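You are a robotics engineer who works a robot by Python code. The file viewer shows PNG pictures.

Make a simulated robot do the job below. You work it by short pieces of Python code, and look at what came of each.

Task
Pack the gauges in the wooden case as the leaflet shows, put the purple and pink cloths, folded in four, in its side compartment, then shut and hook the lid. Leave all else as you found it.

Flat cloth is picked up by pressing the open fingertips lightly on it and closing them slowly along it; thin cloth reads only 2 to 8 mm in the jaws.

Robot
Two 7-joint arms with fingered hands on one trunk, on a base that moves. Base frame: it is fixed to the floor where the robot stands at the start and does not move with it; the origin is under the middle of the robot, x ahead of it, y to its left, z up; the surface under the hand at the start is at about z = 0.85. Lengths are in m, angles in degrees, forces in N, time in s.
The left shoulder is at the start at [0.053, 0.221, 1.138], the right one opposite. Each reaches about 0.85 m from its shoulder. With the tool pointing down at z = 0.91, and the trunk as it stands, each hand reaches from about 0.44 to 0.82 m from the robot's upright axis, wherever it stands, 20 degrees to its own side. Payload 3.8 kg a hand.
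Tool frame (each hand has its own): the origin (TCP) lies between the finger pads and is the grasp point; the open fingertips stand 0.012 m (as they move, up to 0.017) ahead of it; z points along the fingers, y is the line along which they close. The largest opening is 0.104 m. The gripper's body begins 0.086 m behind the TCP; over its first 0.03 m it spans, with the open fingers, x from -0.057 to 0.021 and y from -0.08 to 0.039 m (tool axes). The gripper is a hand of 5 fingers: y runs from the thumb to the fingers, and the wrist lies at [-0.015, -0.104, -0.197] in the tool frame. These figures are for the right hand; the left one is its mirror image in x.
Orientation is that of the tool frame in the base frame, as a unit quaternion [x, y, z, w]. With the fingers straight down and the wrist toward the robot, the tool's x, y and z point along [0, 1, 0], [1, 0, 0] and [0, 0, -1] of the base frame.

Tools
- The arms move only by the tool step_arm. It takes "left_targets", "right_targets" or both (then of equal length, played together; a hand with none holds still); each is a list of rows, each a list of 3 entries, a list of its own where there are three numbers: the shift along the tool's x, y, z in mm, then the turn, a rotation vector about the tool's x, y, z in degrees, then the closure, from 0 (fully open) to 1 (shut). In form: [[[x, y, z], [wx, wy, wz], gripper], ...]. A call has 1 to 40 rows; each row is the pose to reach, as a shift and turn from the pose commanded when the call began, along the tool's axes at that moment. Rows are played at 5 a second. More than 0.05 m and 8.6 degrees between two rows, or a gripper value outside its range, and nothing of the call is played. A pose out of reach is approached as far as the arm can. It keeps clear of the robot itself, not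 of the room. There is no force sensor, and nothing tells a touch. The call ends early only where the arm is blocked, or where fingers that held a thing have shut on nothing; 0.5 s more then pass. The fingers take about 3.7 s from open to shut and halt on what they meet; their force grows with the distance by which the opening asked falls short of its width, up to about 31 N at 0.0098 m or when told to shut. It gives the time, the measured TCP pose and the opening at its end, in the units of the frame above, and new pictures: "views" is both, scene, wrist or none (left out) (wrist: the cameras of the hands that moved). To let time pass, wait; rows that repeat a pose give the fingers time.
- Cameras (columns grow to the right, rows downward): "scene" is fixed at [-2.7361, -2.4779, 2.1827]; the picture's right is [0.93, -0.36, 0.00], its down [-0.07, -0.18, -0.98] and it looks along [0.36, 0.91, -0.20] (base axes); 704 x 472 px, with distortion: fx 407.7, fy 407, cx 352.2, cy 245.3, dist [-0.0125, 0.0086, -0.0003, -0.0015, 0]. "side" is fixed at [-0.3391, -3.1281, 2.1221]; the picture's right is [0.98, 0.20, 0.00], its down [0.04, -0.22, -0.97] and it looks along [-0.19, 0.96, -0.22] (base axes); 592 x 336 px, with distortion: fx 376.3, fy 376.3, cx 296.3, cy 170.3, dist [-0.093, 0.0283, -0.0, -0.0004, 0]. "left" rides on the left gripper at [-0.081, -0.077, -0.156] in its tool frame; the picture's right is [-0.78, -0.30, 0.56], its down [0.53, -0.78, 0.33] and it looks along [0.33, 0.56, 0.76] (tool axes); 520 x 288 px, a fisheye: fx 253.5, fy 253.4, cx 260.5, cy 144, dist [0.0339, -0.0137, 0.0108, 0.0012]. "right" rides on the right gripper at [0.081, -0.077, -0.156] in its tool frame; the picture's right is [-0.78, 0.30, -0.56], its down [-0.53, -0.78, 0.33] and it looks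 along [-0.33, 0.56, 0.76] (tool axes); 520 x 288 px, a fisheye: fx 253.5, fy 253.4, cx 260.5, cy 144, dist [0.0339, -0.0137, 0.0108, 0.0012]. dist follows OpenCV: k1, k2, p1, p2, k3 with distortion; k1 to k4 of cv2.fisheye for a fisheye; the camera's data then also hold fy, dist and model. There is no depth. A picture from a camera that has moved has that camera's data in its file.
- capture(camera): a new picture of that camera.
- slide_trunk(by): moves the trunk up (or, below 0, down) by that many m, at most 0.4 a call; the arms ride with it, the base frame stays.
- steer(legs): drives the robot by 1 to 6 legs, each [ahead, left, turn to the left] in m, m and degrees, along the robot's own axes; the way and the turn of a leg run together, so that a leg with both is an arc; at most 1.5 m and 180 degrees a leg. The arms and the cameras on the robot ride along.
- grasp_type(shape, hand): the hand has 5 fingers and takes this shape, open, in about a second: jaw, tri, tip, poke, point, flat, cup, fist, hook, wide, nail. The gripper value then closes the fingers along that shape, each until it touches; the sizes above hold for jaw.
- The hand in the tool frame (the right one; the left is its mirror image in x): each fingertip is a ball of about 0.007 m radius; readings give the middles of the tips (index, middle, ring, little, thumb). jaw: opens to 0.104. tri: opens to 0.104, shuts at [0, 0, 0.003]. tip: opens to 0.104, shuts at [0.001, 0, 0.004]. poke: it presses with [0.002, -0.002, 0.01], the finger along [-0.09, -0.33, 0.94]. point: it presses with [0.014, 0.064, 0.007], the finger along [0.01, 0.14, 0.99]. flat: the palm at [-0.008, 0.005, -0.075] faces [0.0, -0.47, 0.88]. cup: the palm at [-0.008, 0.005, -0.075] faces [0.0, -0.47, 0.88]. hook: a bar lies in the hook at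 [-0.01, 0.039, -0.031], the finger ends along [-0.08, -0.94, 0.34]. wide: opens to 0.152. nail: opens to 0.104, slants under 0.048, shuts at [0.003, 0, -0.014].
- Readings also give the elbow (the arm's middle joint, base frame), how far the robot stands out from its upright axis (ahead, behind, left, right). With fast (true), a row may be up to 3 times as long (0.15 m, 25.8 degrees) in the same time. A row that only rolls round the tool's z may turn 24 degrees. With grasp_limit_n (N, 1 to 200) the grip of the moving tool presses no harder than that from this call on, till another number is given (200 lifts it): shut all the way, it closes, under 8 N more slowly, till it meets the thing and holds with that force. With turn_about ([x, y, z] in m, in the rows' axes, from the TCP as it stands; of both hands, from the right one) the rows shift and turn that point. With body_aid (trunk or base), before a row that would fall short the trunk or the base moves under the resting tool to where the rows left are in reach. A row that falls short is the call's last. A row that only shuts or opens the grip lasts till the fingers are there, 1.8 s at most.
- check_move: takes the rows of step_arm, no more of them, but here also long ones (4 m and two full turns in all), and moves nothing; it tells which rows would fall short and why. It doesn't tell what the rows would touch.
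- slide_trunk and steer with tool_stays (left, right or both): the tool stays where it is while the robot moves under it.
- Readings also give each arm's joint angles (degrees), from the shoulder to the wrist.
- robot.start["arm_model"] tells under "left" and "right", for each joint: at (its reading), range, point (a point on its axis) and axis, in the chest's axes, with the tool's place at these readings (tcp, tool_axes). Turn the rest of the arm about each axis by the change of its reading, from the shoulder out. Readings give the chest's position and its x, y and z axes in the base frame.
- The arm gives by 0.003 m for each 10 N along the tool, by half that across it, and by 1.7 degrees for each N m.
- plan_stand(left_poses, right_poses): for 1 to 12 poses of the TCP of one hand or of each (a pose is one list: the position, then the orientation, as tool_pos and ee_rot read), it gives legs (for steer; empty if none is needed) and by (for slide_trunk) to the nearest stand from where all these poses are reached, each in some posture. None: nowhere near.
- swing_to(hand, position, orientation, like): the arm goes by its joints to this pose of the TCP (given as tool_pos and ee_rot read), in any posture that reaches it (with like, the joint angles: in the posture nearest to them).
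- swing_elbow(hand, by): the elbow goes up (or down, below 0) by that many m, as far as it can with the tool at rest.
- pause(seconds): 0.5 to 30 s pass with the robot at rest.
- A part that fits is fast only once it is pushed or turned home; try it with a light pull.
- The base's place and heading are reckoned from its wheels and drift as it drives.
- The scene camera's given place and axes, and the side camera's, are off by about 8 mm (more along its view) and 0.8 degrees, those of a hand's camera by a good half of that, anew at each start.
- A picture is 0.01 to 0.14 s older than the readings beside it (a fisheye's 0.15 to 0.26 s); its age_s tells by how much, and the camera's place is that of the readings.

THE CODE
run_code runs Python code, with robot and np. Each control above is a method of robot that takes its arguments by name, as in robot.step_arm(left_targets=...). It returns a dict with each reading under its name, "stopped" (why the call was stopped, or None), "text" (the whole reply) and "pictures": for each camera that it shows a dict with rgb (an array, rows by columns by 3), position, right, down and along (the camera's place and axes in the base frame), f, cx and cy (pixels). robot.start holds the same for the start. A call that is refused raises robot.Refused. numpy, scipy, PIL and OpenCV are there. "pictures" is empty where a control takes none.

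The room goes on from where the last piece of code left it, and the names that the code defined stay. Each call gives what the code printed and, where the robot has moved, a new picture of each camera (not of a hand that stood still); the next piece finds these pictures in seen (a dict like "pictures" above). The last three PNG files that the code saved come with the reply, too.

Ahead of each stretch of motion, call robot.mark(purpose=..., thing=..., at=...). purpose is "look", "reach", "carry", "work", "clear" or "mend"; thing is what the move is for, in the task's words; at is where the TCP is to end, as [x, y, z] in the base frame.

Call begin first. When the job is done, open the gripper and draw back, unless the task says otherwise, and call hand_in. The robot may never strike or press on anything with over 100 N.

Request:
begin()

```text
The code runs in /workdir/runs/start0.
t: 0.0
left_tool_pos: [0.4944, -0.0354, 1.1008]
left_ee_rot: [0.708, 0.707, -0.004, -0.003]
left_finger_gap: 0.1037
left_shape: jaw
left_fingertips: [[-0.0062, 0.0581, 0.0028], [0.0108, 0.0593, 0.0041], [0.0278, 0.0602, -0.0005], [0.0438, 0.0566, -0.0187], [-0.0003, -0.0587, 0.0019]]
left_joint angles: [112.9, 19.6, -78.0, 99.7, 70.0, -97.2, 76.6]
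left_elbow: [0.3279, 0.2918, 1.2131]
right_tool_pos: [0.3457, -0.4854, 1.0597]
right_ee_rot: [0.706, 0.708, 0.0, -0.001]
right_finger_gap: 0.1037
right_shape: jaw
right_fingertips: [[0.006, 0.058, 0.0034], [-0.0107, 0.0586, 0.0041], [-0.028, 0.0589, -0.0002], [-0.0433, 0.0572, -0.0193], [0.0006, -0.059, 0.0023]]
right_joint angles: [-21.3, 60.9, 71.5, 121.1, 81.7, -97.3, 3.3]
right_elbow: [0.003, -0.49, 1.0311]
trunk travel left (down, up): [-0.217, 0.24]
robot x, y, heading: [-0.0034, 0.0035, 0.0]
stands out: [0.57, 0.32, 0.35, 0.55]
chest position: [0.0139, -0.0002, 1.1434]
chest axes: [[0.9885, 0.0001, -0.1512], [-0.0001, 1.0, 0.0001], [0.1512, -0.0001, 0.9885]]
at 0 s; pictures: scene, right, left, side
```

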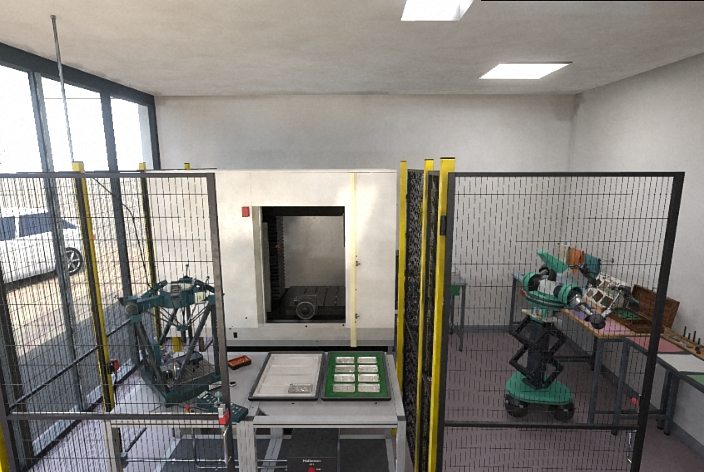

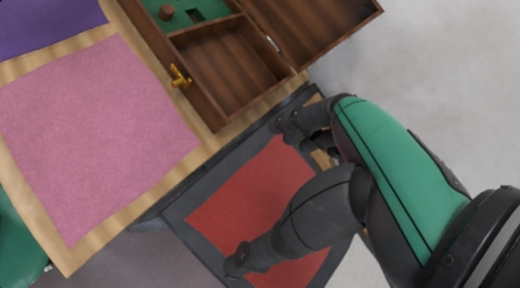

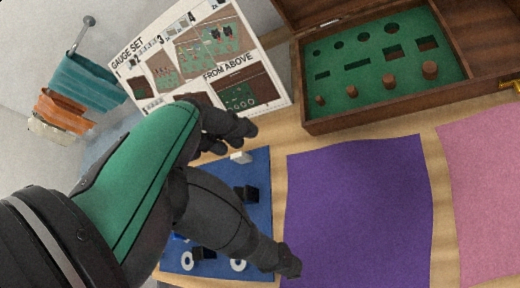

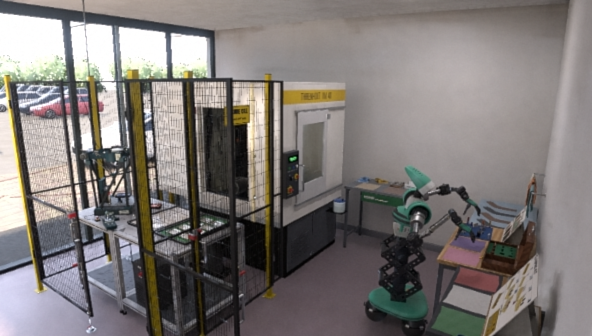

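```python
from PIL import Image
import cv2, json
S=robot.start
print(S.keys())
for k,v in S['pictures'].items():
    print(k,{a:(b if a!='rgb' else b.shape) for a,b in v.items()})
print(S['arm_model'])
def up(rgb,name,s=3,box=None):
    im=Image.fromarray(rgb)
    if box: im=im.crop(box)
    im=im.resize((int(im.width*s),int(im.height*s)),Image.LANCZOS); im.save(name)
up(S['pictures']['left']['rgb'],'l.png')
up(S['pictures']['right']['rgb'],'r.png')
up(S['pictures']['side']['rgb'],'s.png',6,(380,150,592,336))
```

```text
dict_keys(['stopped', 'text', 't', 'left_tool_pos', 'left_ee_rot', 'left_finger_gap', 'left_shape', 'left_fingertips', 'left_joint angles', 'left_elbow', 'right_tool_pos', 'right_ee_rot', 'right_finger_gap', 'right_shape', 'right_fingertips', 'right_joint angles', 'right_elbow', 'trunk travel left (down, up)', 'robot x, y, heading', 'stands out', 'chest position', 'chest axes', 'pictures', 'arm_model'])
scene {'position': array([-2.7361, -2.4779,  2.1827]), 'right': array([ 0.9318, -0.363 ,  0.    ]), 'down': array([-0.0716, -0.1838, -0.9803]), 'along': array([ 0.3558,  0.9135, -0.1973]), 'f': 407.7, 'cx': 352.2, 'cy': 245.3, 'fy': 407.0, 'dist': array([-0.0125,  0.0086, -0.0003, -0.0015,  0.    ]), 'model': 'radial', 'age_s': 0.091, 'rgb': (472, 704, 3)}
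right {'position': array([ 0.269 , -0.405 ,  1.2162]), 'right': array([ 0.2984, -0.7773,  0.5539]), 'down': array([-0.7756, -0.5356, -0.3339]), 'along': array([ 0.5562, -0.33  , -0.7628]), 'f': 253.5, 'cx': 260.5, 'cy': 144.0, 'fy': 253.4, 'dist': array([ 0.0339, -0.0137,  0.0108,  0.0012]), 'model': 'fisheye', 'age_s': 0.212, 'rgb': (288, 520, 3)}
left {'position': array([ 0.4175, -0.1165,  1.2576]), 'right': array([-0.3014, -0.7764, -0.5536]), 'down': array([-0.7798,  0.5347, -0.3254]), 'along': array([ 0.5486,  0.3336, -0.7665]), 'f': 253.5, 'cx': 260.5, 'cy': 144.0, 'fy': 253.4, 'dist': array([ 0.0339, -0.0137,  0.0108,  0.0012]), 'model': 'fisheye', 'age_s': 0.231, 'rgb': (288, 520, 3)}
side {'position': array([-0.3391, -3.1281,  2.1221]), 'right': array([0.9806, 0.1962, 0.    ]), 'down': array([ 0.0438, -0.2188, -0.9748]), 'along': array([-0.1913,  0.9558, -0.2232]), 'f': 376.3, 'cx': 296.3, 'cy': 170.3, 'fy': 376.3, 'dist': array([-0.093 ,  0.0283, -0.    , -0.0004,  0.    ]), 'model': 'radial', 'age_s': 0.093, 'rgb': (336, 592, 3)}
{'left': {'at': [112.85, 19.55, -78.05, 99.71, 70.0, -97.17, 76.64], 'range': [[-66.0, 170.0], [-23.0, 147.0], [-147.0, 147.0], [2.0, 144.0], [-164.0, 164.0], [-115.0, 115.0], [-172.0, 172.0]], 'point': [[0.0397, 0.1522, 0.0002], [0.0397, 0.2212, 0.0002], [0.1158, 0.2506, 0.0323], [0.2998, 0.2917, 0.1165], [0.3338, 0.1956, 0.1552], [0.3497, -0.0197, 0.2114], [0.3887, -0.0198, 0.1726]], 'axis': [[0.0, -1.0, 0.0001], [-0.3886, 0.0001, 0.9214], [-0.8683, -0.3347, -0.3661], [0.444, -0.1953, -0.8745], [-0.0716, 0.9651, -0.2518], [-0.6874, -0.2307, -0.6886], [-0.7081, 0.0024, 0.7061]], 'slides': [False, False, False, False, False, False, False], 'tcp': [0.4808, -0.0352, 0.0308], 'tool_axes': [[0.0019, 1.0, -0.0015], [0.9901, -0.0017, 0.1406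], [0.1406, -0.0017, -0.9901]]}, 'right': {'at': [-21.34, 60.86, 71.54, 121.09, 81.66, -97.31, 3.26], 'range': [[-66.0, 170.0], [-23.0, 147.0], [-147.0, 147.0], [2.0, 144.0], [-164.0, 164.0], [-115.0, 115.0], [-172.0, 172.0]], 'point': [[0.0397, -0.1519, 0.0002], [0.0397, -0.221, 0.0003], [0.0242, -0.2975, -0.0395], [0.0056, -0.4897, -0.1128], [0.0734, -0.5131, -0.0306], [0.2077, -0.5007, 0.147], [0.247, -0.5006, 0.1085]], 'axis': [[0.0, -1.0, 0.0001], [-0.9315, 0.0001, 0.3638], [-0.1772, -0.8735, -0.4535], [-0.783, -0.1541, 0.6026], [0.6021, 0.0555, 0.7965], [0.0409, -0.9984, 0.0386], [0.7143, 0.0022, -0.6998]], 'slides': [False, False, False, False, False, False, False], 'tcp': [0.3404, -0.4852, -0.0324], 'tool_axes': [[-0.0011, 1.0, 0.002], [0.9888, 0.0008, 0.1493], [0.1493, 0.0021, -0.9888]]}}
at 0 s; pictures: l.png, r.png, s.png
```

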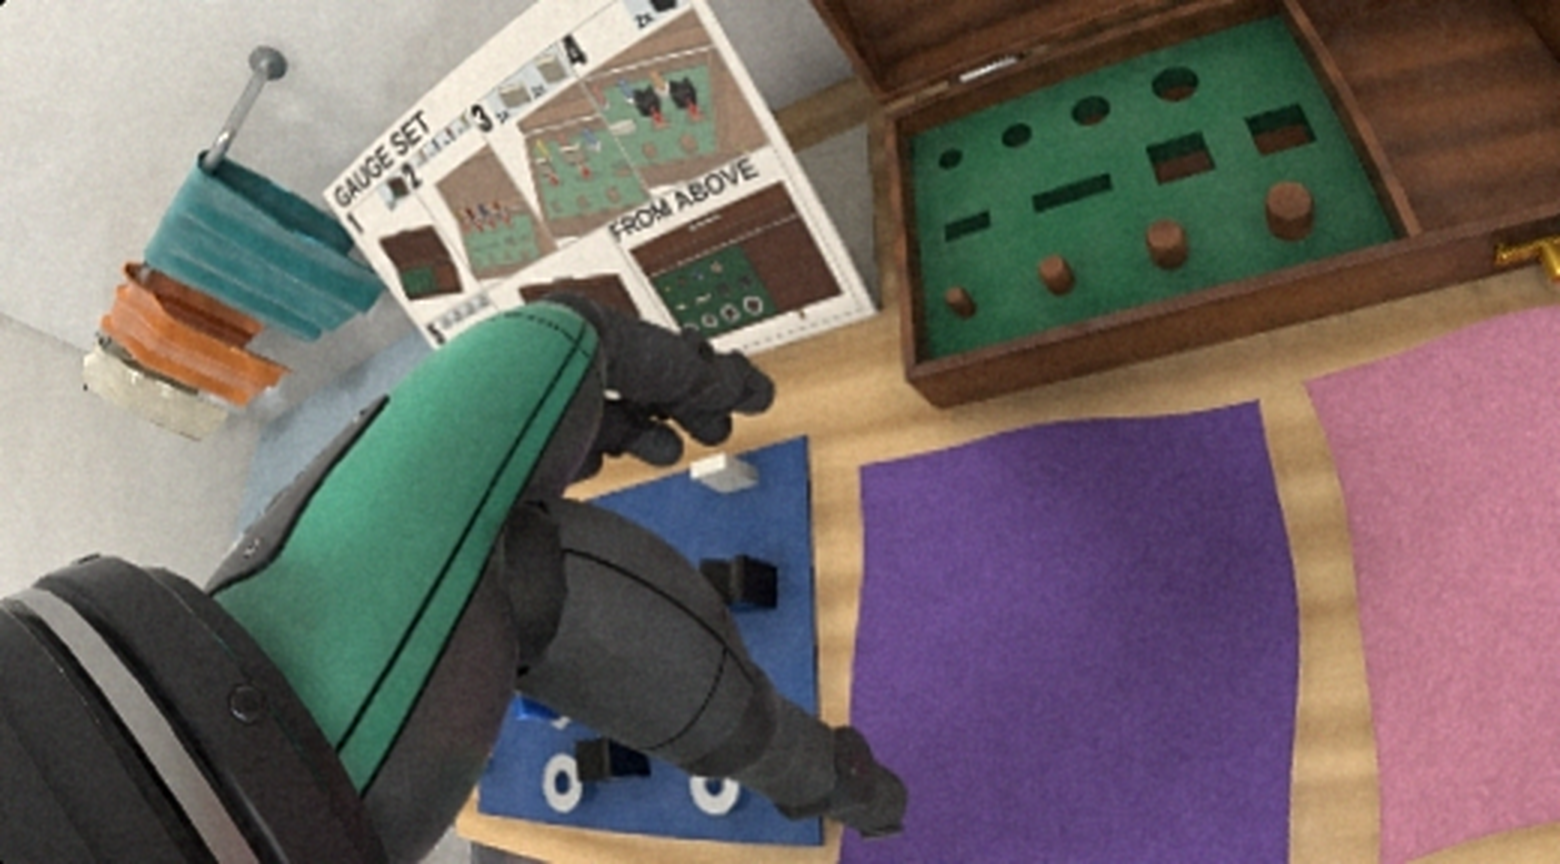

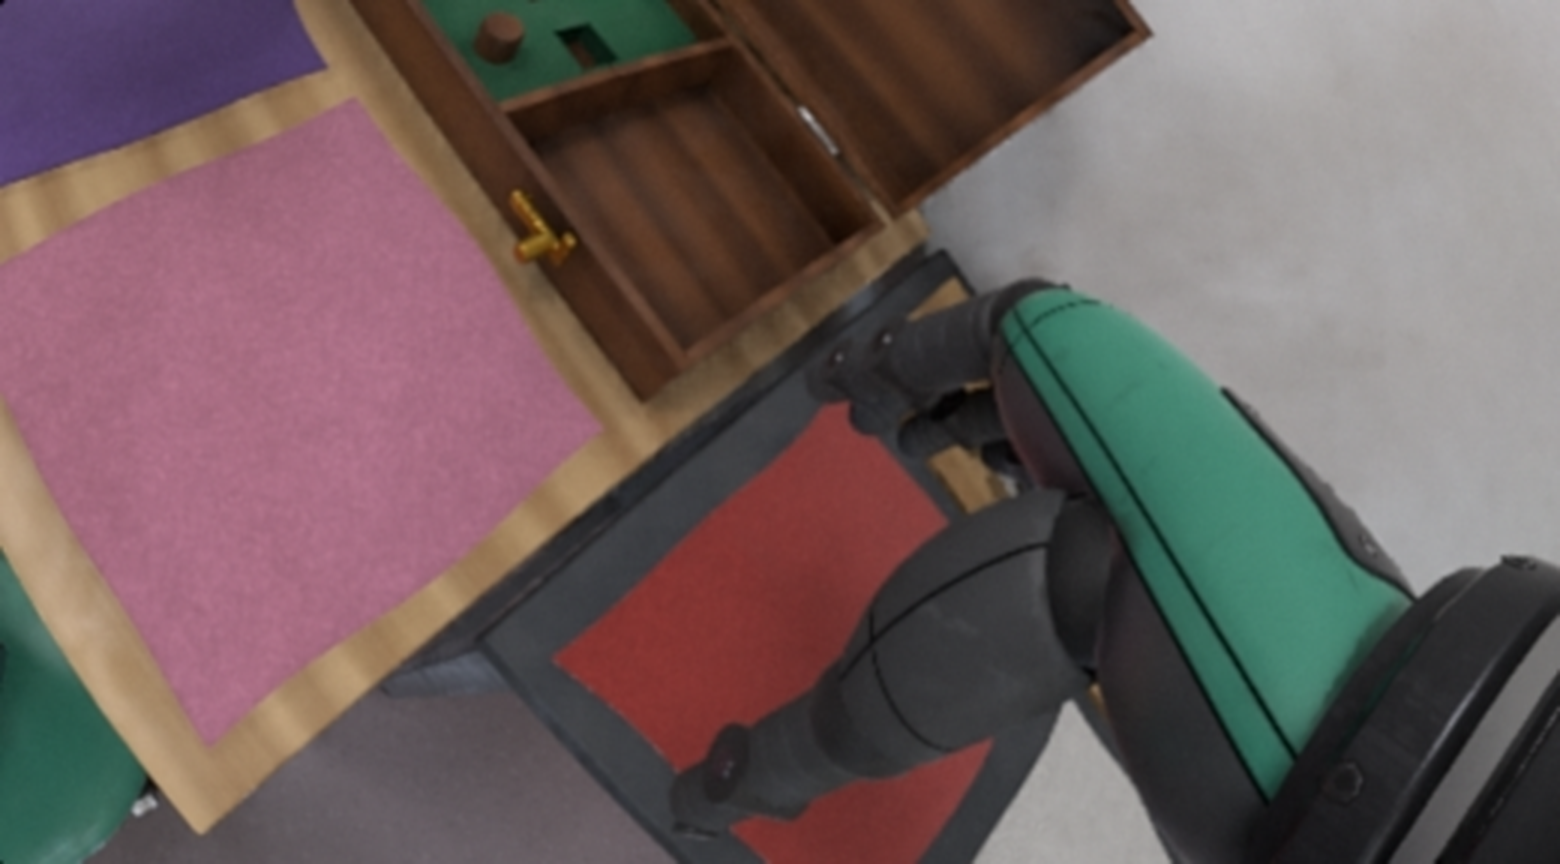

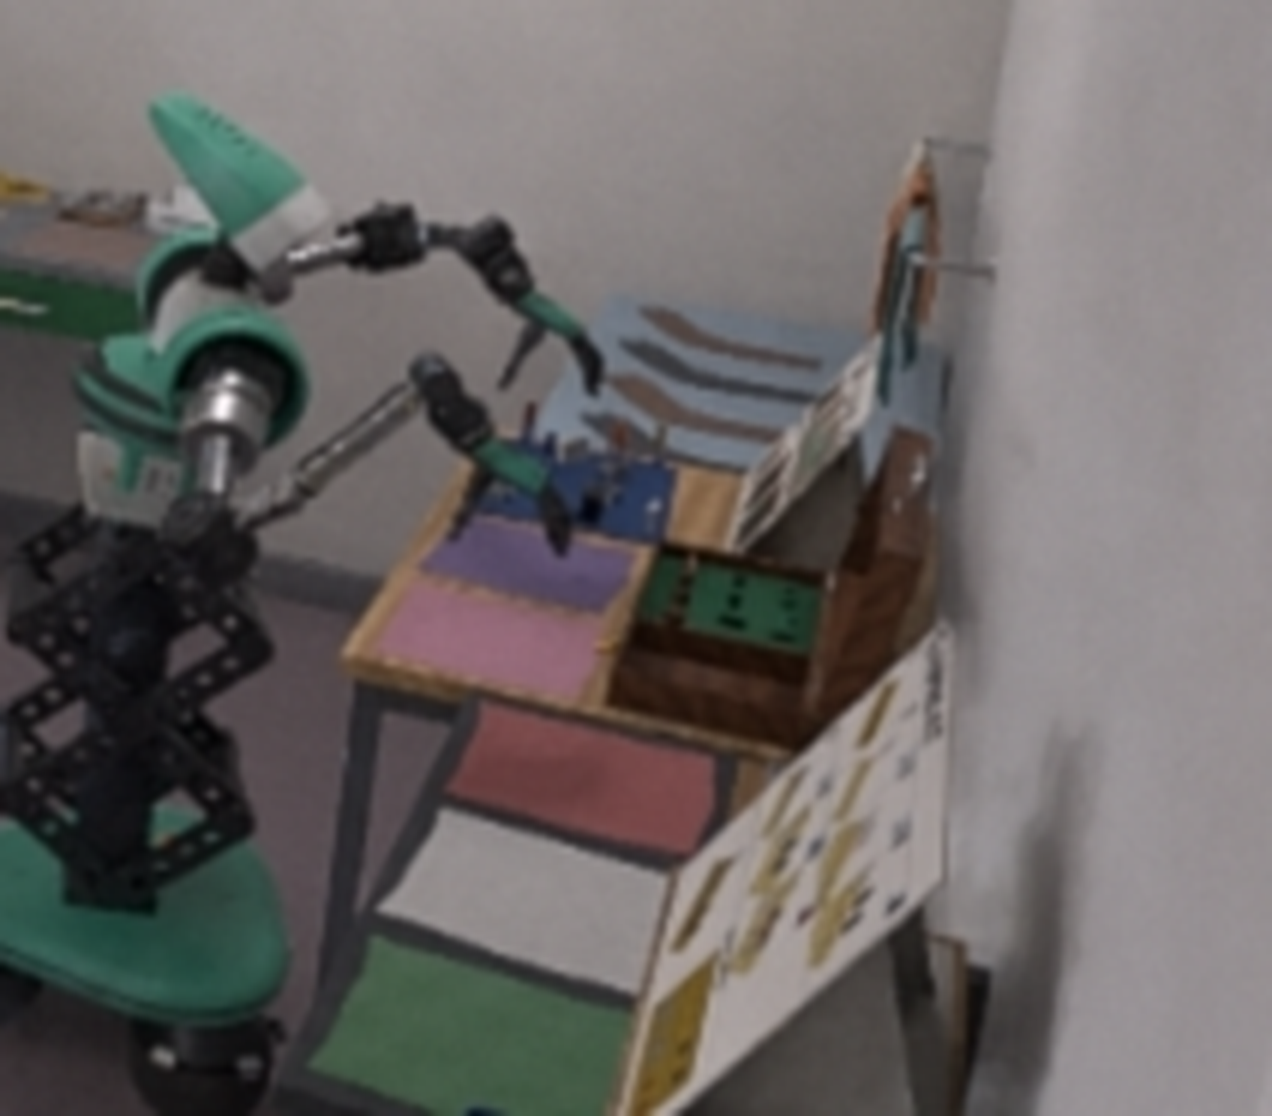

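```python
from scipy.spatial.transform import Rotation as Rot, Slerp
from PIL import ImageDraw
def camR(c): return np.array([c['right'],c['down'],c['along']])  # rows
def proj(c,P):
    P=np.asarray(P,float); sh=P.shape[:-1]
    q=(P.reshape(-1,3)-c['position'])@camR(c).T
    d=c['dist']
    if c['model']=='fisheye':
        r=np.hypot(q[:,0],q[:,1]); th=np.arctan2(r,q[:,2])
        td=th*(1+d[0]*th**2+d[1]*th**4+d[2]*th**6+d[3]*th**8)
        s=td/np.maximum(r,1e-9)
        x=q[:,0]*s;y=q[:,1]*s
    else:
        a=q[:,0]/q[:,2];b=q[:,1]/q[:,2];r2=a*a+b*b
        k=1+d[0]*r2+d[1]*r2**2+d[4]*r2**3
        x=a*k+2*d[2]*a*b+d[3]*(r2+2*a*a); y=b*k+d[2]*(r2+2*b*b)+2*d[3]*a*b
    return np.stack([x*c['f']+c['cx'],y*c['fy']+c['cy']],-1).reshape(sh+(2,))
def ray(c,u,v):
    x=(u-c['cx'])/c['f'];y=(v-c['cy'])/c['fy'];d=c['dist']
    if c['model']=='fisheye':
        td=np.hypot(x,y);th=td
        for i in range(20):
            th=td/(1+d[0]*th**2+d[1]*th**4+d[2]*th**6+d[3]*th**8)
        q=np.array([x/max(td,1e-9)*np.sin(th),y/max(td,1e-9)*np.sin(th),np.cos(th)])
    else:
        p=cv2.undistortPoints(np.array([[[u,v]]],float),np.array([[c['f'],0,c['cx']],[0,c['fy'],c['cy']],[0,0,1]]),np.array(d))[0,0]
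        q=np.array([p[0],p[1],1]);q/=np.linalg.norm(q)
    r=camR(c).T@q
    return r/np.linalg.norm(r)
def onz(c,u,v,z):
    r=ray(c,u,v); return c['position']+r*(z-c['position'][2])/r[2]
def tri(obs):
    A=np.zeros((3,3));b=np.zeros(3)
    for c,u,v in obs:
        r=ray(c,u,v);M=np.eye(3)-np.outer(r,r);A+=M;b+=M@c['position']
    p=np.linalg.solve(A,b)
    return p,[np.round(proj(c,p)-[u,v],1) for c,u,v in obs]
def ortho(c,z,xr,yr,res=0.001,grid=0.05,name=None):
    # image: up = +x, left=+y
    xs=np.arange(xr[1],xr[0],-res);ys=np.arange(yr[1],yr[0],-res)
    X,Y=np.meshgrid(xs,ys,indexing='ij')
    uv=proj(c,np.stack([X,Y,np.full_like(X,z)],-1)).astype(np.float32)
    im=cv2.remap(c['rgb'],uv[...,0],uv[...,1],cv2.INTER_CUBIC)
    im=Image.fromarray(im)
    if grid:
        d=ImageDraw.Draw(im,'RGBA')
        for x in np.arange(np.ceil(xr[0]/grid)*grid,xr[1],grid):
            r=(xr[1]-x)/res; d.line([(0,r),(im.width,r)],fill=(255,255,0,70)); d.text((2,r),f'{x:.3f}',fill=(255,255,0,255))
        for y in np.arange(np.ceil(yr[0]/grid)*grid,yr[1],grid):
            r=(yr[1]-y)/res; d.line([(r,0),(r,im.height)],fill=(255,255,0,70)); d.text((r+2,2),f'{y:.3f}',fill=(255,255,0,255))
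    if name: im.save(name)
    return im
P0=S['pictures']
ortho(P0['left'],0.85,(0.25,0.9),(-0.55,0.5),0.0008,name='l.png')
ortho(P0['right'],0.85,(0.15,0.9),(-0.7,0.2),0.0008,name='r.png')
# common points
L=P0['left'];Rr=P0['right']
for a,b in [((1258,401),(327,68)),((1308,382),(357,98)),((1288,197),(500,30))]:
    print(tri([(L,a[0]/3-.33,a[1]/3-.33),(Rr,b[0]/3-.33,b[1]/3-.33)]))
```

```text
(array([ 0.54947084, -0.20319545,  0.86542623]), [array([-0.1, -3.3]), array([-2.7,  1.3])])
(array([ 0.54310975, -0.23190994,  0.86515462]), [array([-0.2, -3.8]), array([-3.1,  1.5])])
(array([ 0.61498971, -0.27636266,  0.90606575]), [array([-0.2, -2.5]), array([-2. ,  1.1])])
at 0 s; pictures: l.png, r.png
```

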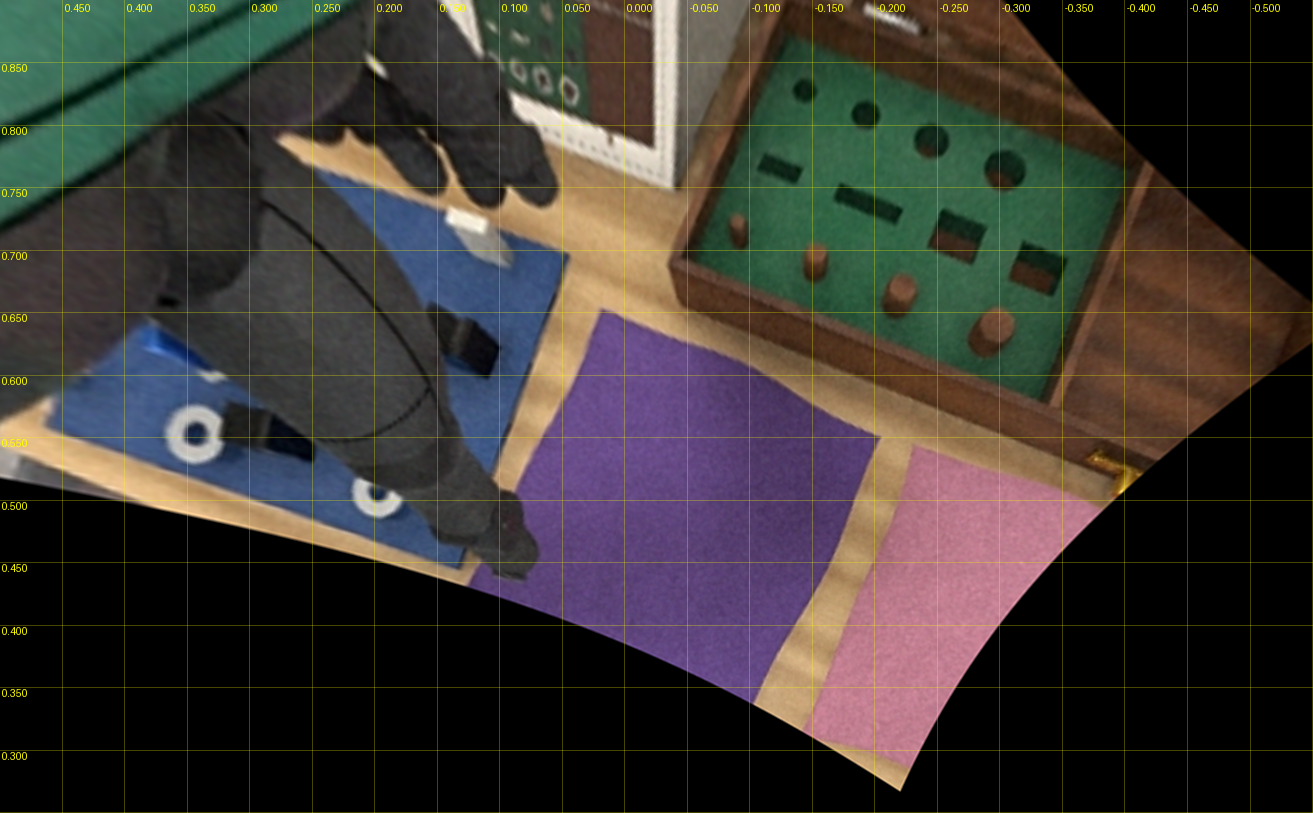

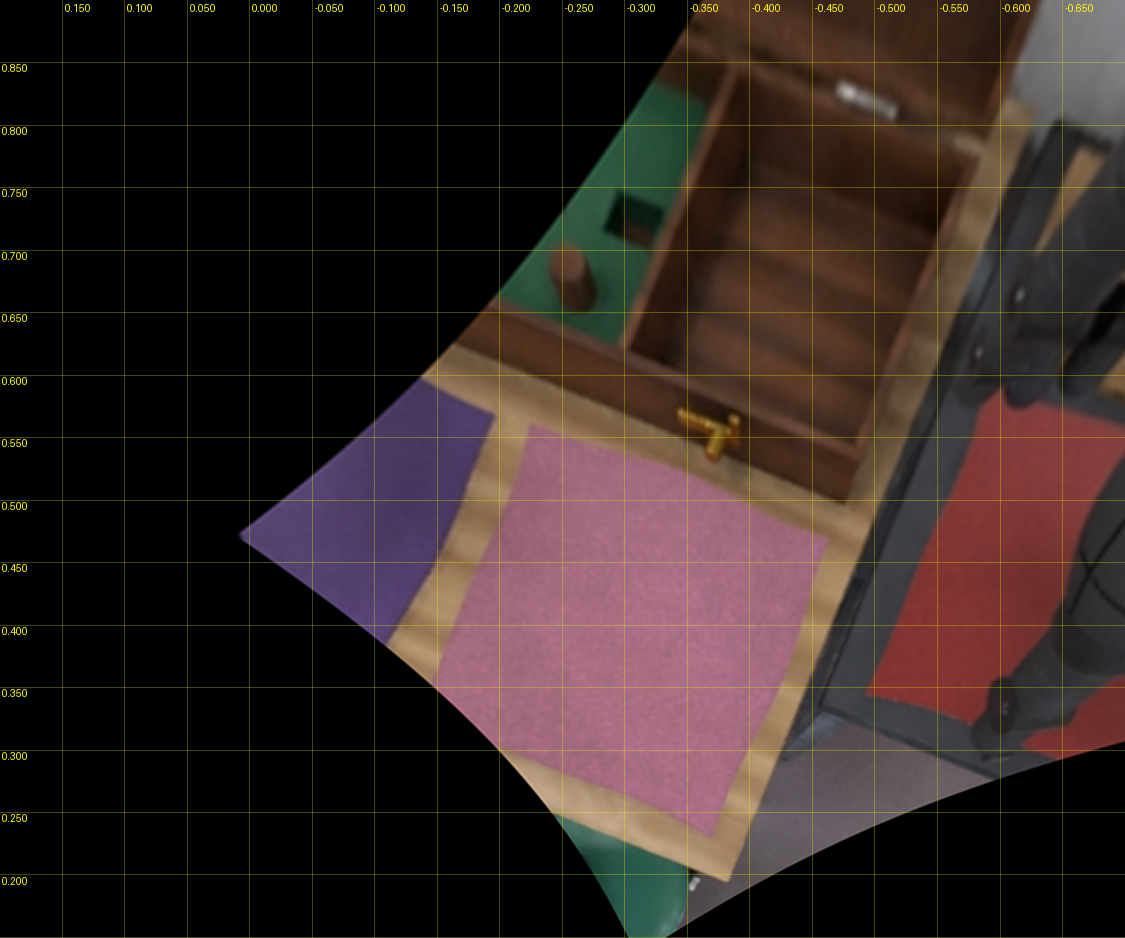

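```python
Sd=P0['side']
def s6(u,v): return (380+(u+.5)/6-.5,150+(v+.5)/6-.5)
def l3(u,v): return ((u+.5)/3-.5,(v+.5)/3-.5)
print(onz(L,*l3(878,311),0.855))
print(tri([(L,*l3(878,311)),(Sd,*s6(728,550))]))
print(tri([(L,*l3(324,190)),(Sd,*s6(880,338))]))
print(tri([(L,*l3(1308,382)),(Sd,*s6(605,615))]))
print(tri([(Rr,*l3(200,833)),(Sd,*s6(345,652))]))
print(tri([(Rr,*l3(1152,33)),(Sd,*s6(935,560))]))
up(P0['scene']['rgb'],'sc.png',6,(490,220,704,440))
up(L['rgb'],'l.png',7,(100,0,300,130))
```

```text
[ 0.74460617 -0.04051281  0.855     ]
(array([ 0.75498222, -0.04140887,  0.8675724 ]), [array([-4.4, -6.5]), array([-1.7,  1. ])])
(array([1.06466281, 0.30101337, 1.09542894]), [array([1.7, 0.6]), array([ 0.1, -0.6])])
(array([ 0.54942053, -0.23390308,  0.85178604]), [array([-1.8, -4.1]), array([-1. ,  0.2])])
(array([ 0.1982089 , -0.38253298,  0.8460799 ]), [array([ 1.8, -1.9]), array([-0.5, -0.1])])
(array([ 0.79284025, -0.59840569,  1.11027168]), [array([-1.3,  2.1]), array([ 0.3, -0.7])])
at 0 s; pictures: sc.png, l.png
```

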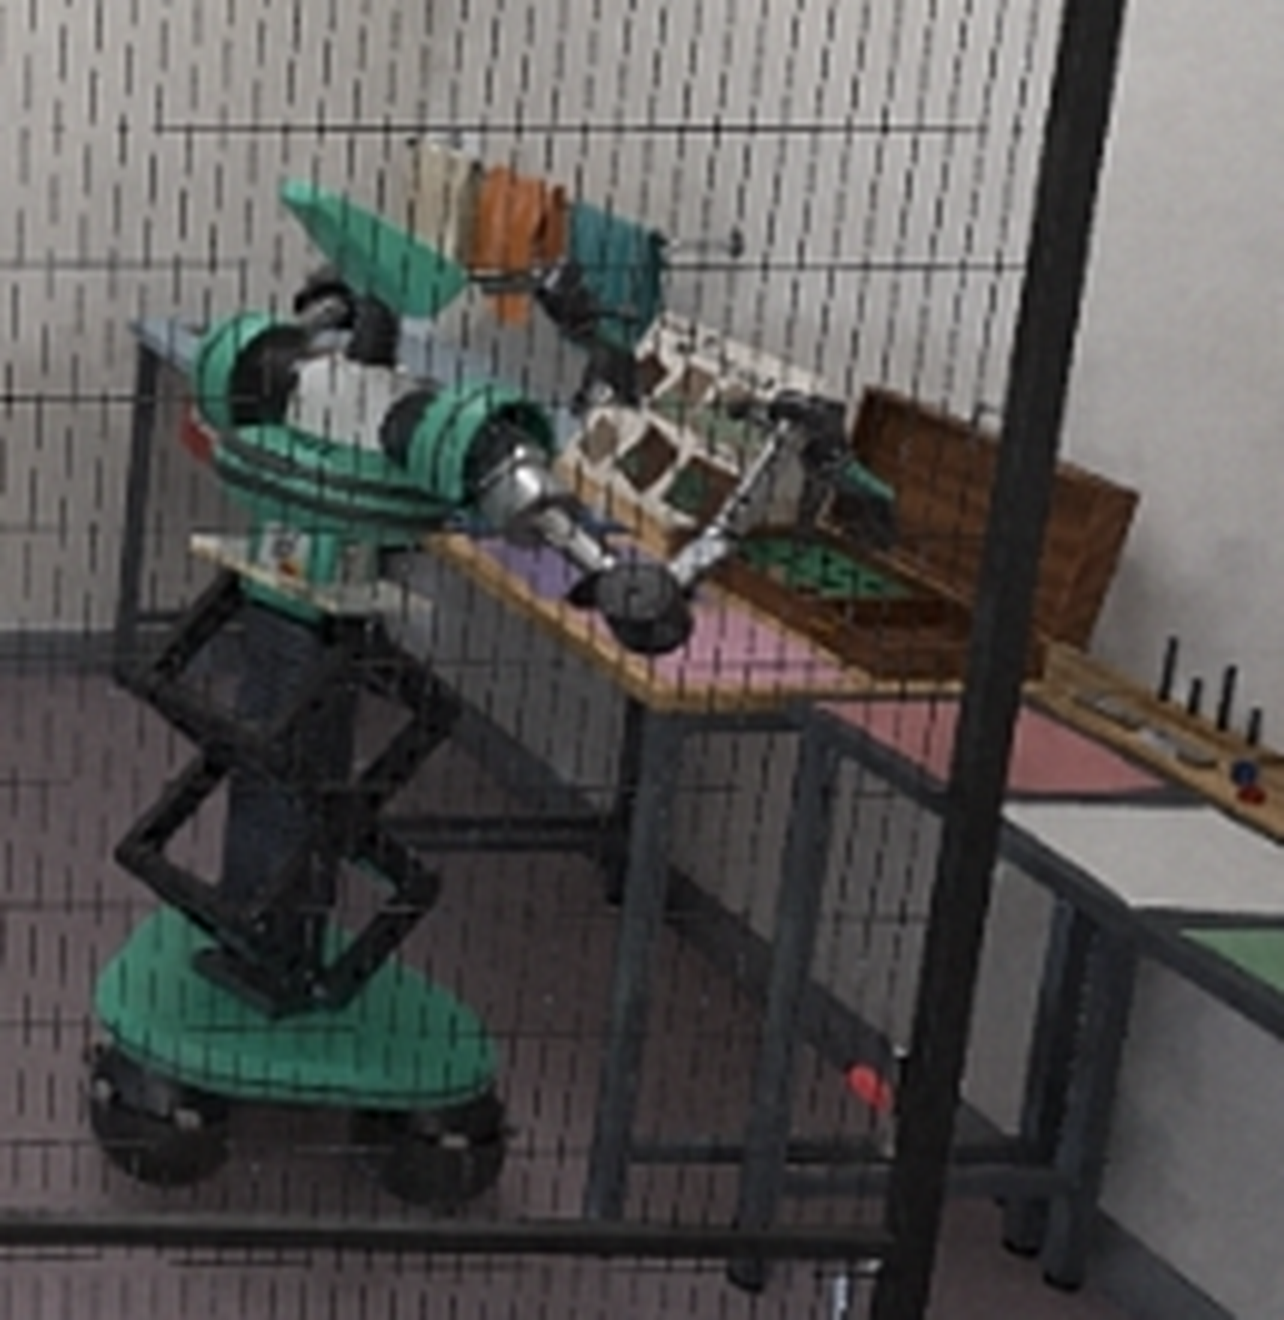

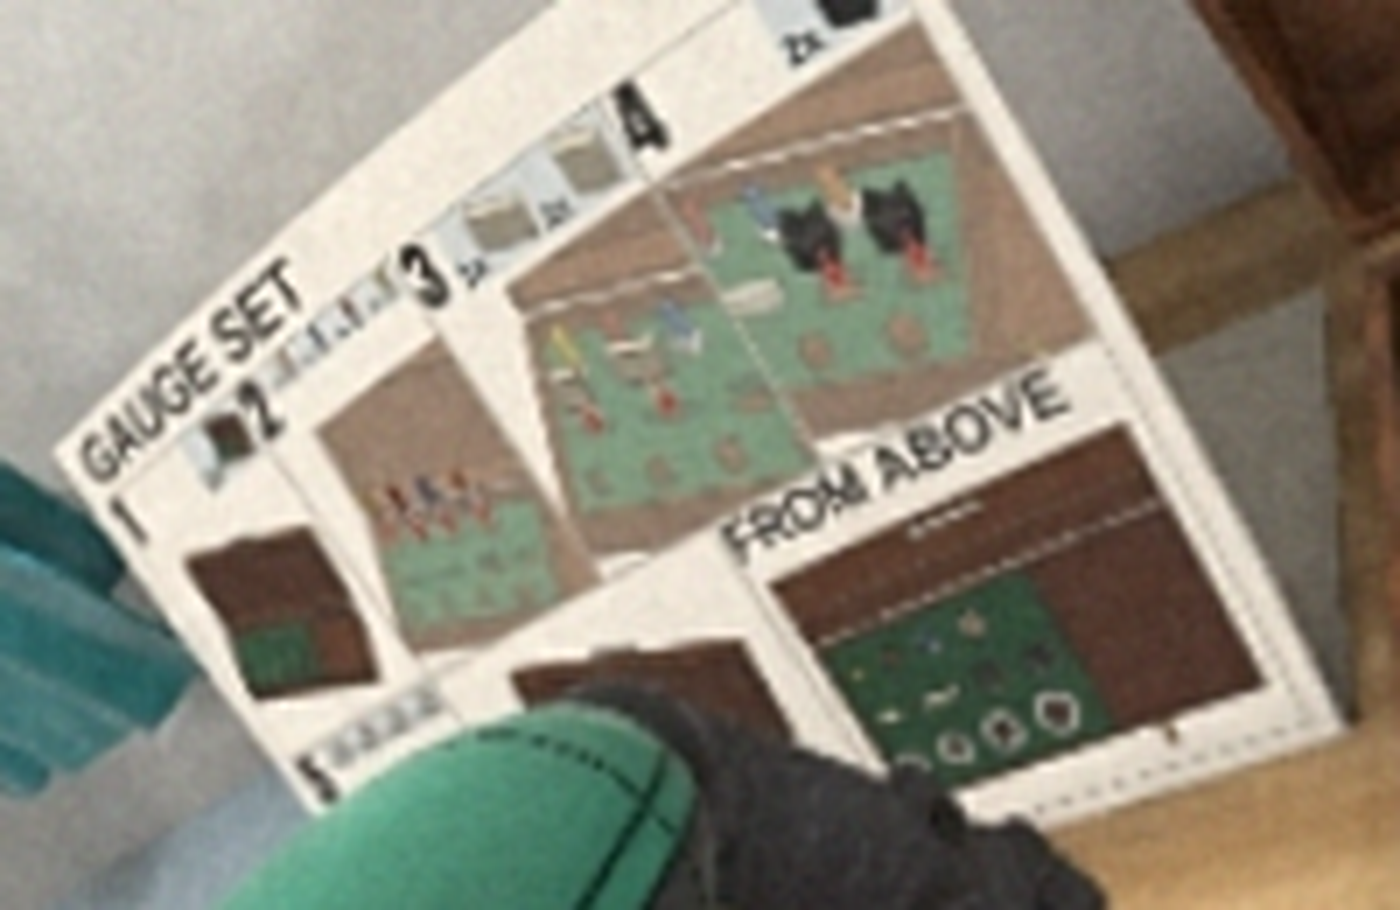

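```python
import time
from scipy.optimize import least_squares, minimize
AM=S['arm_model']
st=dict(S)
def fk_chest(h,q,full=False):
    m=AM[h];R=np.eye(3);t=np.zeros(3);pts=[]
    for i in range(7):
        a=np.array(m['axis'][i]);a=a/np.linalg.norm(a);p=np.array(m['point'][i])
        pts.append(R@p+t)
        Ri=Rot.from_rotvec(a*np.radians(q[i]-m['at'][i])).as_matrix()
        t=R@(p-Ri@p)+t;R=R@Ri
    P=R@np.array(m['tcp'])+t;Rt=R@np.array(m['tool_axes']).T
    return (P,Rt,pts) if full else (P,Rt)
def chest(s=None):
    s=s or st
    return np.array(s['chest position']),np.array(s['chest axes']).T
def fk(h,q,ch=None,full=False):
    cp,cR=ch or chest()
    o=fk_chest(h,q,True)
    return (cp+cR@o[0],cR@o[1],[cp+cR@p for p in o[2]]) if full else (cp+cR@o[0],cR@o[1])
def ik(h,P,R,q0=None,ch=None,margin=4):
    q0=np.array(q0 if q0 is not None else st[h+'_joint angles'],float)
    rg=np.array(AM[h]['range']);lo=rg[:,0]+margin;hi=rg[:,1]-margin
    def f(q):
        p,r=fk(h,q,ch)
        return np.r_[(p-P)*1000,Rot.from_matrix(R.T@r).as_rotvec()*200,(q-q0)*0.003]
    s=least_squares(f,np.clip(q0,lo+.1,hi-.1),bounds=(lo,hi),max_nfev=60)
    return s.x,np.linalg.norm(s.fun[:3]),np.degrees(np.linalg.norm(s.fun[3:6])/200)
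for h in ('left','right'): print(fk(h,S[h+'_joint angles']))
TH=np.radians(-21)
U=np.array([np.cos(TH),np.sin(TH),0]);V=np.array([-np.sin(TH),np.cos(TH),0]);Z=np.array([0,0,1.])
def W(u,v,z): return u*U+v*V+z*Z
def T(p): p=np.asarray(p); return np.array([p@U,p@V,p[2]])
RD=np.array([[0,1,0],[1,0,0],[0,0,-1.]]).T
def Rz(d): return Rot.from_euler('z',d,degrees=True).as_matrix()
def Rt(yaw=0,pitch=0,roll=0):
    # yaw from table's u; pitch>0: fingers point ahead (about tool x); roll about tool y
    return Rz(yaw-21)@RD@Rot.from_euler('x',-pitch,degrees=True).as_matrix()@Rot.from_euler('y',roll,degrees=True).as_matrix()
print(Rt(21,30))
def pose(h,s=None):
    s=s or st
    return np.array(s[h+'_tool_pos']),Rot.from_quat(s[h+'_ee_rot']).as_matrix()
CAMT={}
for h in ('left','right'):
    p,R=pose(h,S);c=P0[h]
    CAMT[h]=(R.T@(c['position']-p),camR(c)@R)
    print(CAMT[h])
def vcam(h,p,R):
    c=dict(P0[h]);c['position']=p+R@CAMT[h][0];M=CAMT[h][1]@R.T
    c['right'],c['down'],c['along']=M;return c
maskL=np.ones((288,520),np.uint8)
cv2.fillPoly(maskL,[np.array([(0,190),(70,185),(150,110),(190,93),(260,120),(258,150),(240,200),(303,255),(303,288),(0,288)])],0)
mp=np.pad(maskL,1);distL=cv2.distanceTransform(mp,cv2.DIST_L2,5)[1:-1,1:-1]
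def clearpx(h,uv):
    u=uv[...,0] if h=='left' else 520-uv[...,0];v=uv[...,1]
    ins=(u>=0)&(u<=519)&(v>=0)&(v<=287)
    return np.where(ins,distL[np.clip(v,0,287).astype(int),np.clip(u,0,519).astype(int)],0)
leaf=np.array([W(0.715+.168*b,0.23+.43*a,0.855+.24*b) for a in np.linspace(0,1,7) for b in np.linspace(0,1,5)])
rng=np.random.default_rng(0);best=[]
for i in range(60000):
    y,pi,ro=rng.uniform(-50,60),rng.uniform(0,60),rng.uniform(-30,30)
    p=W(rng.uniform(.45,.75),rng.uniform(.3,.7),rng.uniform(1.0,1.25));R=Rt(y,pi,ro)
    c=vcam('left',p,R);uv=proj(c,leaf)
    if clearpx('left',uv).min()<2: continue
    best.append((cv2.contourArea(cv2.convexHull(uv.astype(np.float32))),y,pi,ro,*T(p)))
best.sort(reverse=True)
for b in best[:15]:
    q,e,ea=ik('left',W(*b[4:]),Rt(*b[1:4]));print(np.round(b,2),q.round(),round(e),round(ea))
```

```text
(array([ 0.49405994, -0.03494949,  1.10190479]), array([[ 0.00100583,  0.9999838 , -0.00970748],
       [ 1.00000062, -0.0010702 , -0.00183266],
       [-0.00190887, -0.00970844, -0.99998266]]))
(array([ 0.34573769, -0.48498613,  1.06003317]), array([[-0.00158693,  1.00000245, -0.00167692],
       [ 0.99999792,  0.001586  ,  0.00258568],
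       [ 0.00261614, -0.00167449, -1.00000231]]))
[[ 0.         0.8660254  0.5      ]
 [ 1.         0.         0.       ]
 [ 0.         0.5       -0.8660254]]
(array([-0.08143071, -0.07833215, -0.1559172 ]), array([[-0.77603601, -0.29480554,  0.55764655],
       [ 0.53406441, -0.77730144,  0.33234766],
       [ 0.33545961,  0.55568155,  0.76056429]]))
(array([ 0.08083816, -0.07669314, -0.15627749]), array([[-0.77735538,  0.29541653, -0.55541943],
       [-0.53387699, -0.77664018,  0.33424142],
       [-0.33265165,  0.55634076,  0.76154456]]))
[ 4.731348e+04  5.465000e+01  3.056000e+01 -6.120000e+00  6.200000e-01
  3.600000e-01  1.080000e+00] [110.  21. -96.  80.  33. -87.  94.] 0 0
[ 4.548369e+04  5.777000e+01  3.607000e+01 -1.034000e+01  6.000000e-01
  3.500000e-01  1.080000e+00] [109.  24. -98.  88.  26. -90. 102.] 0 0
[4.512062e+04 4.009000e+01 2.391000e+01 9.970000e+00 6.800000e-01
 3.800000e-01 1.150000e+00] [116.   2. -94.  38.  47. -74.  57.] 0 0
[ 4.496581e+04  1.254000e+01  1.410000e+01 -2.617000e+01  6.500000e-01
  6.800000e-01  1.060000e+00] [ 99.  27. -55.  11. 101. -48. -30.] 56 15
[4.367129e+04 4.595000e+01 3.405000e+01 4.040000e+00 6.200000e-01
 3.600000e-01 1.130000e+00] [115.  20. -97.  78.  35. -86.  83.] 0 0
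[ 4.346527e+04  3.979000e+01  2.221000e+01 -1.952000e+01  5.600000e-01
  4.900000e-01  1.090000e+00] [101.  56. -79.  91.  50. -54.  67.] 0 0
[ 4.321687e+04  4.691000e+01  3.577000e+01 -2.221000e+01  5.400000e-01
  4.300000e-01  1.040000e+00] [ 93.  58. -86. 110.  13. -61. 101.] 0 0
[ 4.309553e+04  3.466000e+01  3.038000e+01 -1.255000e+01  5.700000e-01
  4.700000e-01  1.110000e+00] [ 99.  53. -77.  95.  39. -56.  68.] 0 0
[ 4.305209e+04  4.457000e+01  2.940000e+01 -3.110000e+00  6.200000e-01
  3.600000e-01  1.100000e+00] [111.  26. -93.  84.  35. -81.  85.] 0 0
[4.241659e+04 5.210000e+01 6.110000e+00 6.950000e+00 6.700000e-01
 3.700000e-01 1.150000e+00] [117. -10. -91.  11.  59. -78.  49.] 18 6
[ 4.088562e+04  9.710000e+00  1.080000e+00 -2.349000e+01  7.100000e-01
  6.700000e-01  1.120000e+00] [104.  22. -54.  11.  85. -47. -17.] 101 27
[ 4.080587e+04  4.954000e+01  2.161000e+01 -2.465000e+01  5.400000e-01
  4.600000e-01  1.090000e+00] [100.  56. -79. 101.  42. -64.  85.] 0 0
[ 4.077123e+04  3.121000e+01  3.700000e+00 -1.357000e+01  5.900000e-01
  5.500000e-01  1.140000e+00] [111.  29. -70.  35.  76. -71.  19.] 0 0
[ 4.076981e+04  5.620000e+01  6.460000e+00 -5.720000e+00  6.200000e-01
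  3.700000e-01  1.140000e+00] [116.  14. -86.  53.  58. -88.  72.] 0 0
[ 4.075639e+04  5.113000e+01  2.232000e+01 -4.390000e+00  6.400000e-01
  3.700000e-01  1.150000e+00] [115.  15. -90.  62.  46. -82.  77.] 0 0
at 0 s; pictures: none, as the robot has not moved
```

```python
np.set_printoptions(precision=4,suppress=True,linewidth=160)
for nm,px,z in [('h1',(950,158),.88),('h2',(1016,135),.88),('h3',(1090,109),.88),('h4',(1174,84),.88),('s1',(967,225),.88),('b2',(1280,129),.88),('p1',(962,308),.88),('p4',(1288,222),.88),('ringA',(714,793),.86),('ringB',(563,783),.86),('slip',(735,482),.853),('matNL',(478,813),.85),('matNR',(822,845),.85),('matFR',(806,436),.85)]:
    print(nm,T(onz(L,*l3(*px),z)))
def chest_at(u,v,yaw):
    cp,cR=chest(S);R=Rz(yaw-21)
    return (W(u,v,0)+R@(cp-np.array([-0.0034,0.0035,0])),R@cR)
tg=[(.79,-.03,.95),(.79,-.03,1.02),(.79,.15,.95),(.73,-.05,.92),(.66,-.04,.9),(.66,.14,.9),(.41,.36,.87),(.41,.58,.87),(.61,.58,.9),(.62,.35,.89)]
for stand in [(0,0,21),(0.05,0.05,0),(0.08,0.1,0),(0.08,0.0,0),(0.08,0.1,-15),(0.08,0.15,-25),(0.05,0.1,-20)]:
    ch=chest_at(*stand);out=[]
    for t in tg:
        q,e,ea=ik('left',W(*t),Rt(0),q0=[80,20,-70,60,60,-80,30],ch=ch)
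        out.append((round(e),round(q[3]),round(q[5])))
    print(stand,out)
def P7(p,R): return [*map(float,p),*map(float,Rot.from_matrix(R).as_quat())]
r=robot.plan_stand(left_poses=[P7(W(*t),Rt(0)) for t in tg]);print(r['text'])
```

```text
h1 [0.7958 0.1535 0.88  ]
h2 [0.7948 0.1051 0.88  ]
h3 [0.7951 0.0525 0.88  ]
h4 [ 0.793  -0.0054  0.88  ]
s1 [0.735  0.1498 0.88  ]
b2 [ 0.7336 -0.055   0.88  ]
p1 [0.6757 0.1611 0.88  ]
p4 [ 0.6704 -0.0365  0.88  ]
ringA [0.3972 0.358  0.86  ]
ringB [0.3937 0.5058 0.86  ]
slip [0.6107 0.3495 0.853 ]
matNL [0.3543 0.6332 0.85  ]
matNR [0.3675 0.2838 0.85  ]
matFR [0.6335 0.2918 0.85  ]
(0, 0, 21) [(85, 34, -40), (83, 34, -43), (51, 13, -40), (57, 40, -46), (21, 45, -56), (0, 51, -62), (0, 118, -59), (0, 84, -54), (13, 11, -55), (0, 62, -60)]
(0.05, 0.05, 0) [(11, 13, -57), (13, 13, -61), (0, 49, -68), (0, 41, -70), (0, 72, -79), (0, 95, -79), (18, 140, -54), (0, 114, -27), (0, 79, -52), (0, 105, -64)]
(0.08, 0.1, 0) [(11, 23, -60), (13, 22, -65), (0, 59, -73), (0, 40, -71), (0, 70, -84), (0, 98, -84), (41, 140, -58), (0, 127, -36), (0, 95, -48), (0, 115, -67)]
(0.08, 0.0, 0) [(0, 45, -71), (0, 41, -75), (0, 66, -71), (0, 67, -78), (0, 89, -85), (0, 105, -78), (14, 140, -9), (0, 106, -42), (0, 75, -60), (0, 109, -57)]
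(0.08, 0.1, -15) [(0, 52, -78), (0, 49, -82), (0, 81, -79), (0, 68, -84), (0, 88, -92), (0, 113, -86), (56, 140, -72), (12, 125, -11), (0, 102, -35), (0, 126, -57)]
(0.08, 0.15, -25) [(0, 57, -81), (0, 55, -86), (0, 88, -84), (0, 71, -87), (0, 89, -96), (0, 117, -89), (74, 140, -48), (11, 133, 70), (0, 113, -44), (0, 134, -59)]
(0.05, 0.1, -20) [(0, 48, -75), (0, 45, -80), (0, 77, -77), (0, 67, -82), (0, 87, -90), (0, 111, -83), (49, 140, -61), (15, 121, -12), (0, 98, -41), (0, 123, -55)]
legs: [[0.075, 0.0, 0.0], [0.0, 0.0, -60.0]]
by: 0.1
at 0 s; pictures: scene, side
```

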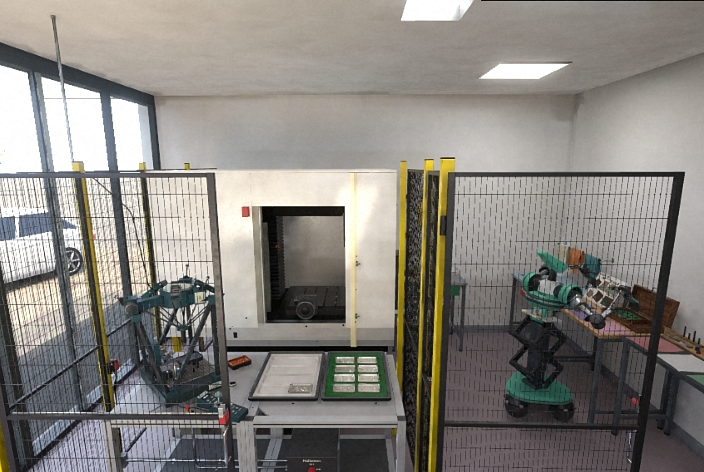

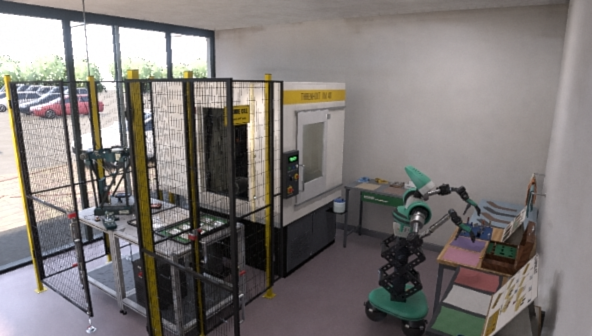

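```python
cmd={h:pose(h,S) for h in ('left','right')};grip={'left':0.,'right':0.}
PICS=[]
def upd(r,keep=()):
    global st
    st={**st,**{k:v for k,v in r.items() if k!='pictures'}}
    for h in ('left','right'):
        if h not in keep: cmd[h]=pose(h)
    for k,c in (r.get('pictures') or {}).items():
        if k in ('left','right'):
            c=dict(c);c['hand']=k;c['pose']=pose(k);c['q']=st[k+'_joint angles'];c['tips']=st[k+'_fingertips'];c['base']=st['robot x, y, heading'];PICS.append(c)
    return r
def rep(h):
    p,R=pose(h);e=Rot.from_matrix((Rz(-21)@RD).T@R).as_euler('ZXY',degrees=True)
    print(h,'T',T(p),'yaw,pitch,roll',np.round([-e[0],-e[1],e[2]],1),'gap',st[h+'_finger_gap'],'q',st[h+'_joint angles'],'t',st['t'])
def plan(W_,smooth=1.6,wmax=7.5):
    # W_: {hand:[(p,R,g,v),...]}; None keeps the former value; v in m per row
    hs=list(W_);n=len(W_[hs[0]]);K={}
    for h in hs:
        k=[(cmd[h][0],cmd[h][1],grip[h],None)]
        for w in W_[h]:
            w=list(w)+[None]*(4-len(w))
            k.append((k[-1][0] if w[0] is None else np.array(w[0],float),k[-1][1] if w[1] is None else w[1],k[-1][2] if w[2] is None else w[2],w[3] or 0.04))
        K[h]=k
    ts=[0]
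    for i in range(n):
        d=0.3
        for h in hs:
            a,b=K[h][i],K[h][i+1]
            d=max(d,np.linalg.norm(b[0]-a[0])/b[3],np.degrees(Rot.from_matrix(a[1].T@b[1]).magnitude())/wmax,abs(b[2]-a[2])*9)
        ts.append(ts[-1]+d)
    N=int(np.ceil(ts[-1]+smooth-1e-6));ts=np.array(ts)*(N-smooth)/ts[-1]
    out={}
    for h in hs:
        k=K[h];sl=Slerp(ts,Rot.from_matrix([x[1] for x in k]));rows=[]
        for j in range(1,N+1):
            tt=np.clip(j-np.linspace(0,smooth,9),0,ts[-1])
            p=np.array([np.interp(tt,ts,[x[0][a] for x in k]).mean() for a in range(3)])
            rows.append((p,sl(tt).mean().as_matrix(),float(np.interp(tt,ts,[x[2] for x in k]).mean())))
        out[h]=rows
    return out
def torows(h,rows):
    p0,R0=cmd[h]
    return [[[float(x) for x in R0.T@(p-p0)*1000],[float(x) for x in Rot.from_matrix(R0.T@R).as_rotvec(degrees=True)],float(np.clip(g,0,1))] for p,R,g in rows]
def play(pl,views='wrist',contact=False,quiet=False,**kw):
    n=len(next(iter(pl.values())))
    for i in range(0,n,40):
        a={h+'_targets':torows(h,rows[i:i+40]) for h,rows in pl.items()}
        if views and i+40>=n: a['views']=views
        r=robot.step_arm(**a,**kw)
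        old=dict(cmd)
        upd(r)
        for h in cmd:
            if h not in pl: cmd[h]=old[h]
        for h,rows in pl.items():
            e=rows[i:i+40][-1];grip[h]=e[2]
            if (contact or i+40<n) and not r['stopped']: cmd[h]=(e[0],e[1])
        if r['stopped']: print('STOPPED',r['stopped']);break
    if not quiet:
        for h in pl: rep(h); print('   err mm',np.round((T(pose(h)[0])-T(pl[h][-1][0]))*1000,1),'rows',n)
    return r
def go(h,*wps,smooth=1.6,**kw): return play(plan({h:list(wps)},smooth),**kw)
def chk(h,*wps):
    pl=plan({h:list(wps)});r=robot.check_move(**{h+'_targets':torows(h,pl[h][-40:] )});print(len(pl[h]),r['text'][:700])
def cap(h):
    r=robot.capture(camera=h);c=dict(r['pictures'][h])
    if h in ('left','right'):
        c['hand']=h;c['pose']=pose(h);c['q']=st[h+'_joint angles'];c['tips']=st[h+'_fingertips'];c['base']=st['robot x, y, heading'];PICS.append(c)
    return c
def mark(purpose,thing,at): robot.mark(purpose=purpose,thing=thing,at=[float(x) for x in at])
pA=W(.57,.47,1.11);RA=Rt(34.7,30.4,-12.5)
chk('left',(pA,RA))
mark('look','leaflet',pA)
go('left',(pA,RA))
c1=cap('left');up(c1['rgb'],'l.png',3)
```

```text
11 every row is in reach
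left fingertips at the last pose, as now bent (base frame): [[0.751, 0.24, 1.138], [0.75, 0.257, 1.135], [0.747, 0.274, 1.135], [0.733, 0.29, 1.147], [0.652, 0.222, 1.079]]
left T [0.57  0.47  1.111] yaw,pitch,roll [ 34.7  30.4 -12.3] gap 0.1037 q [100.9, 53.7, -79.6, 95.5, 39.4, -55.8, 68.7] t 2.8
   err mm [ 0. -0.  1.] rows 11
at 3 s; pictures: scene, left, side, l.png
```

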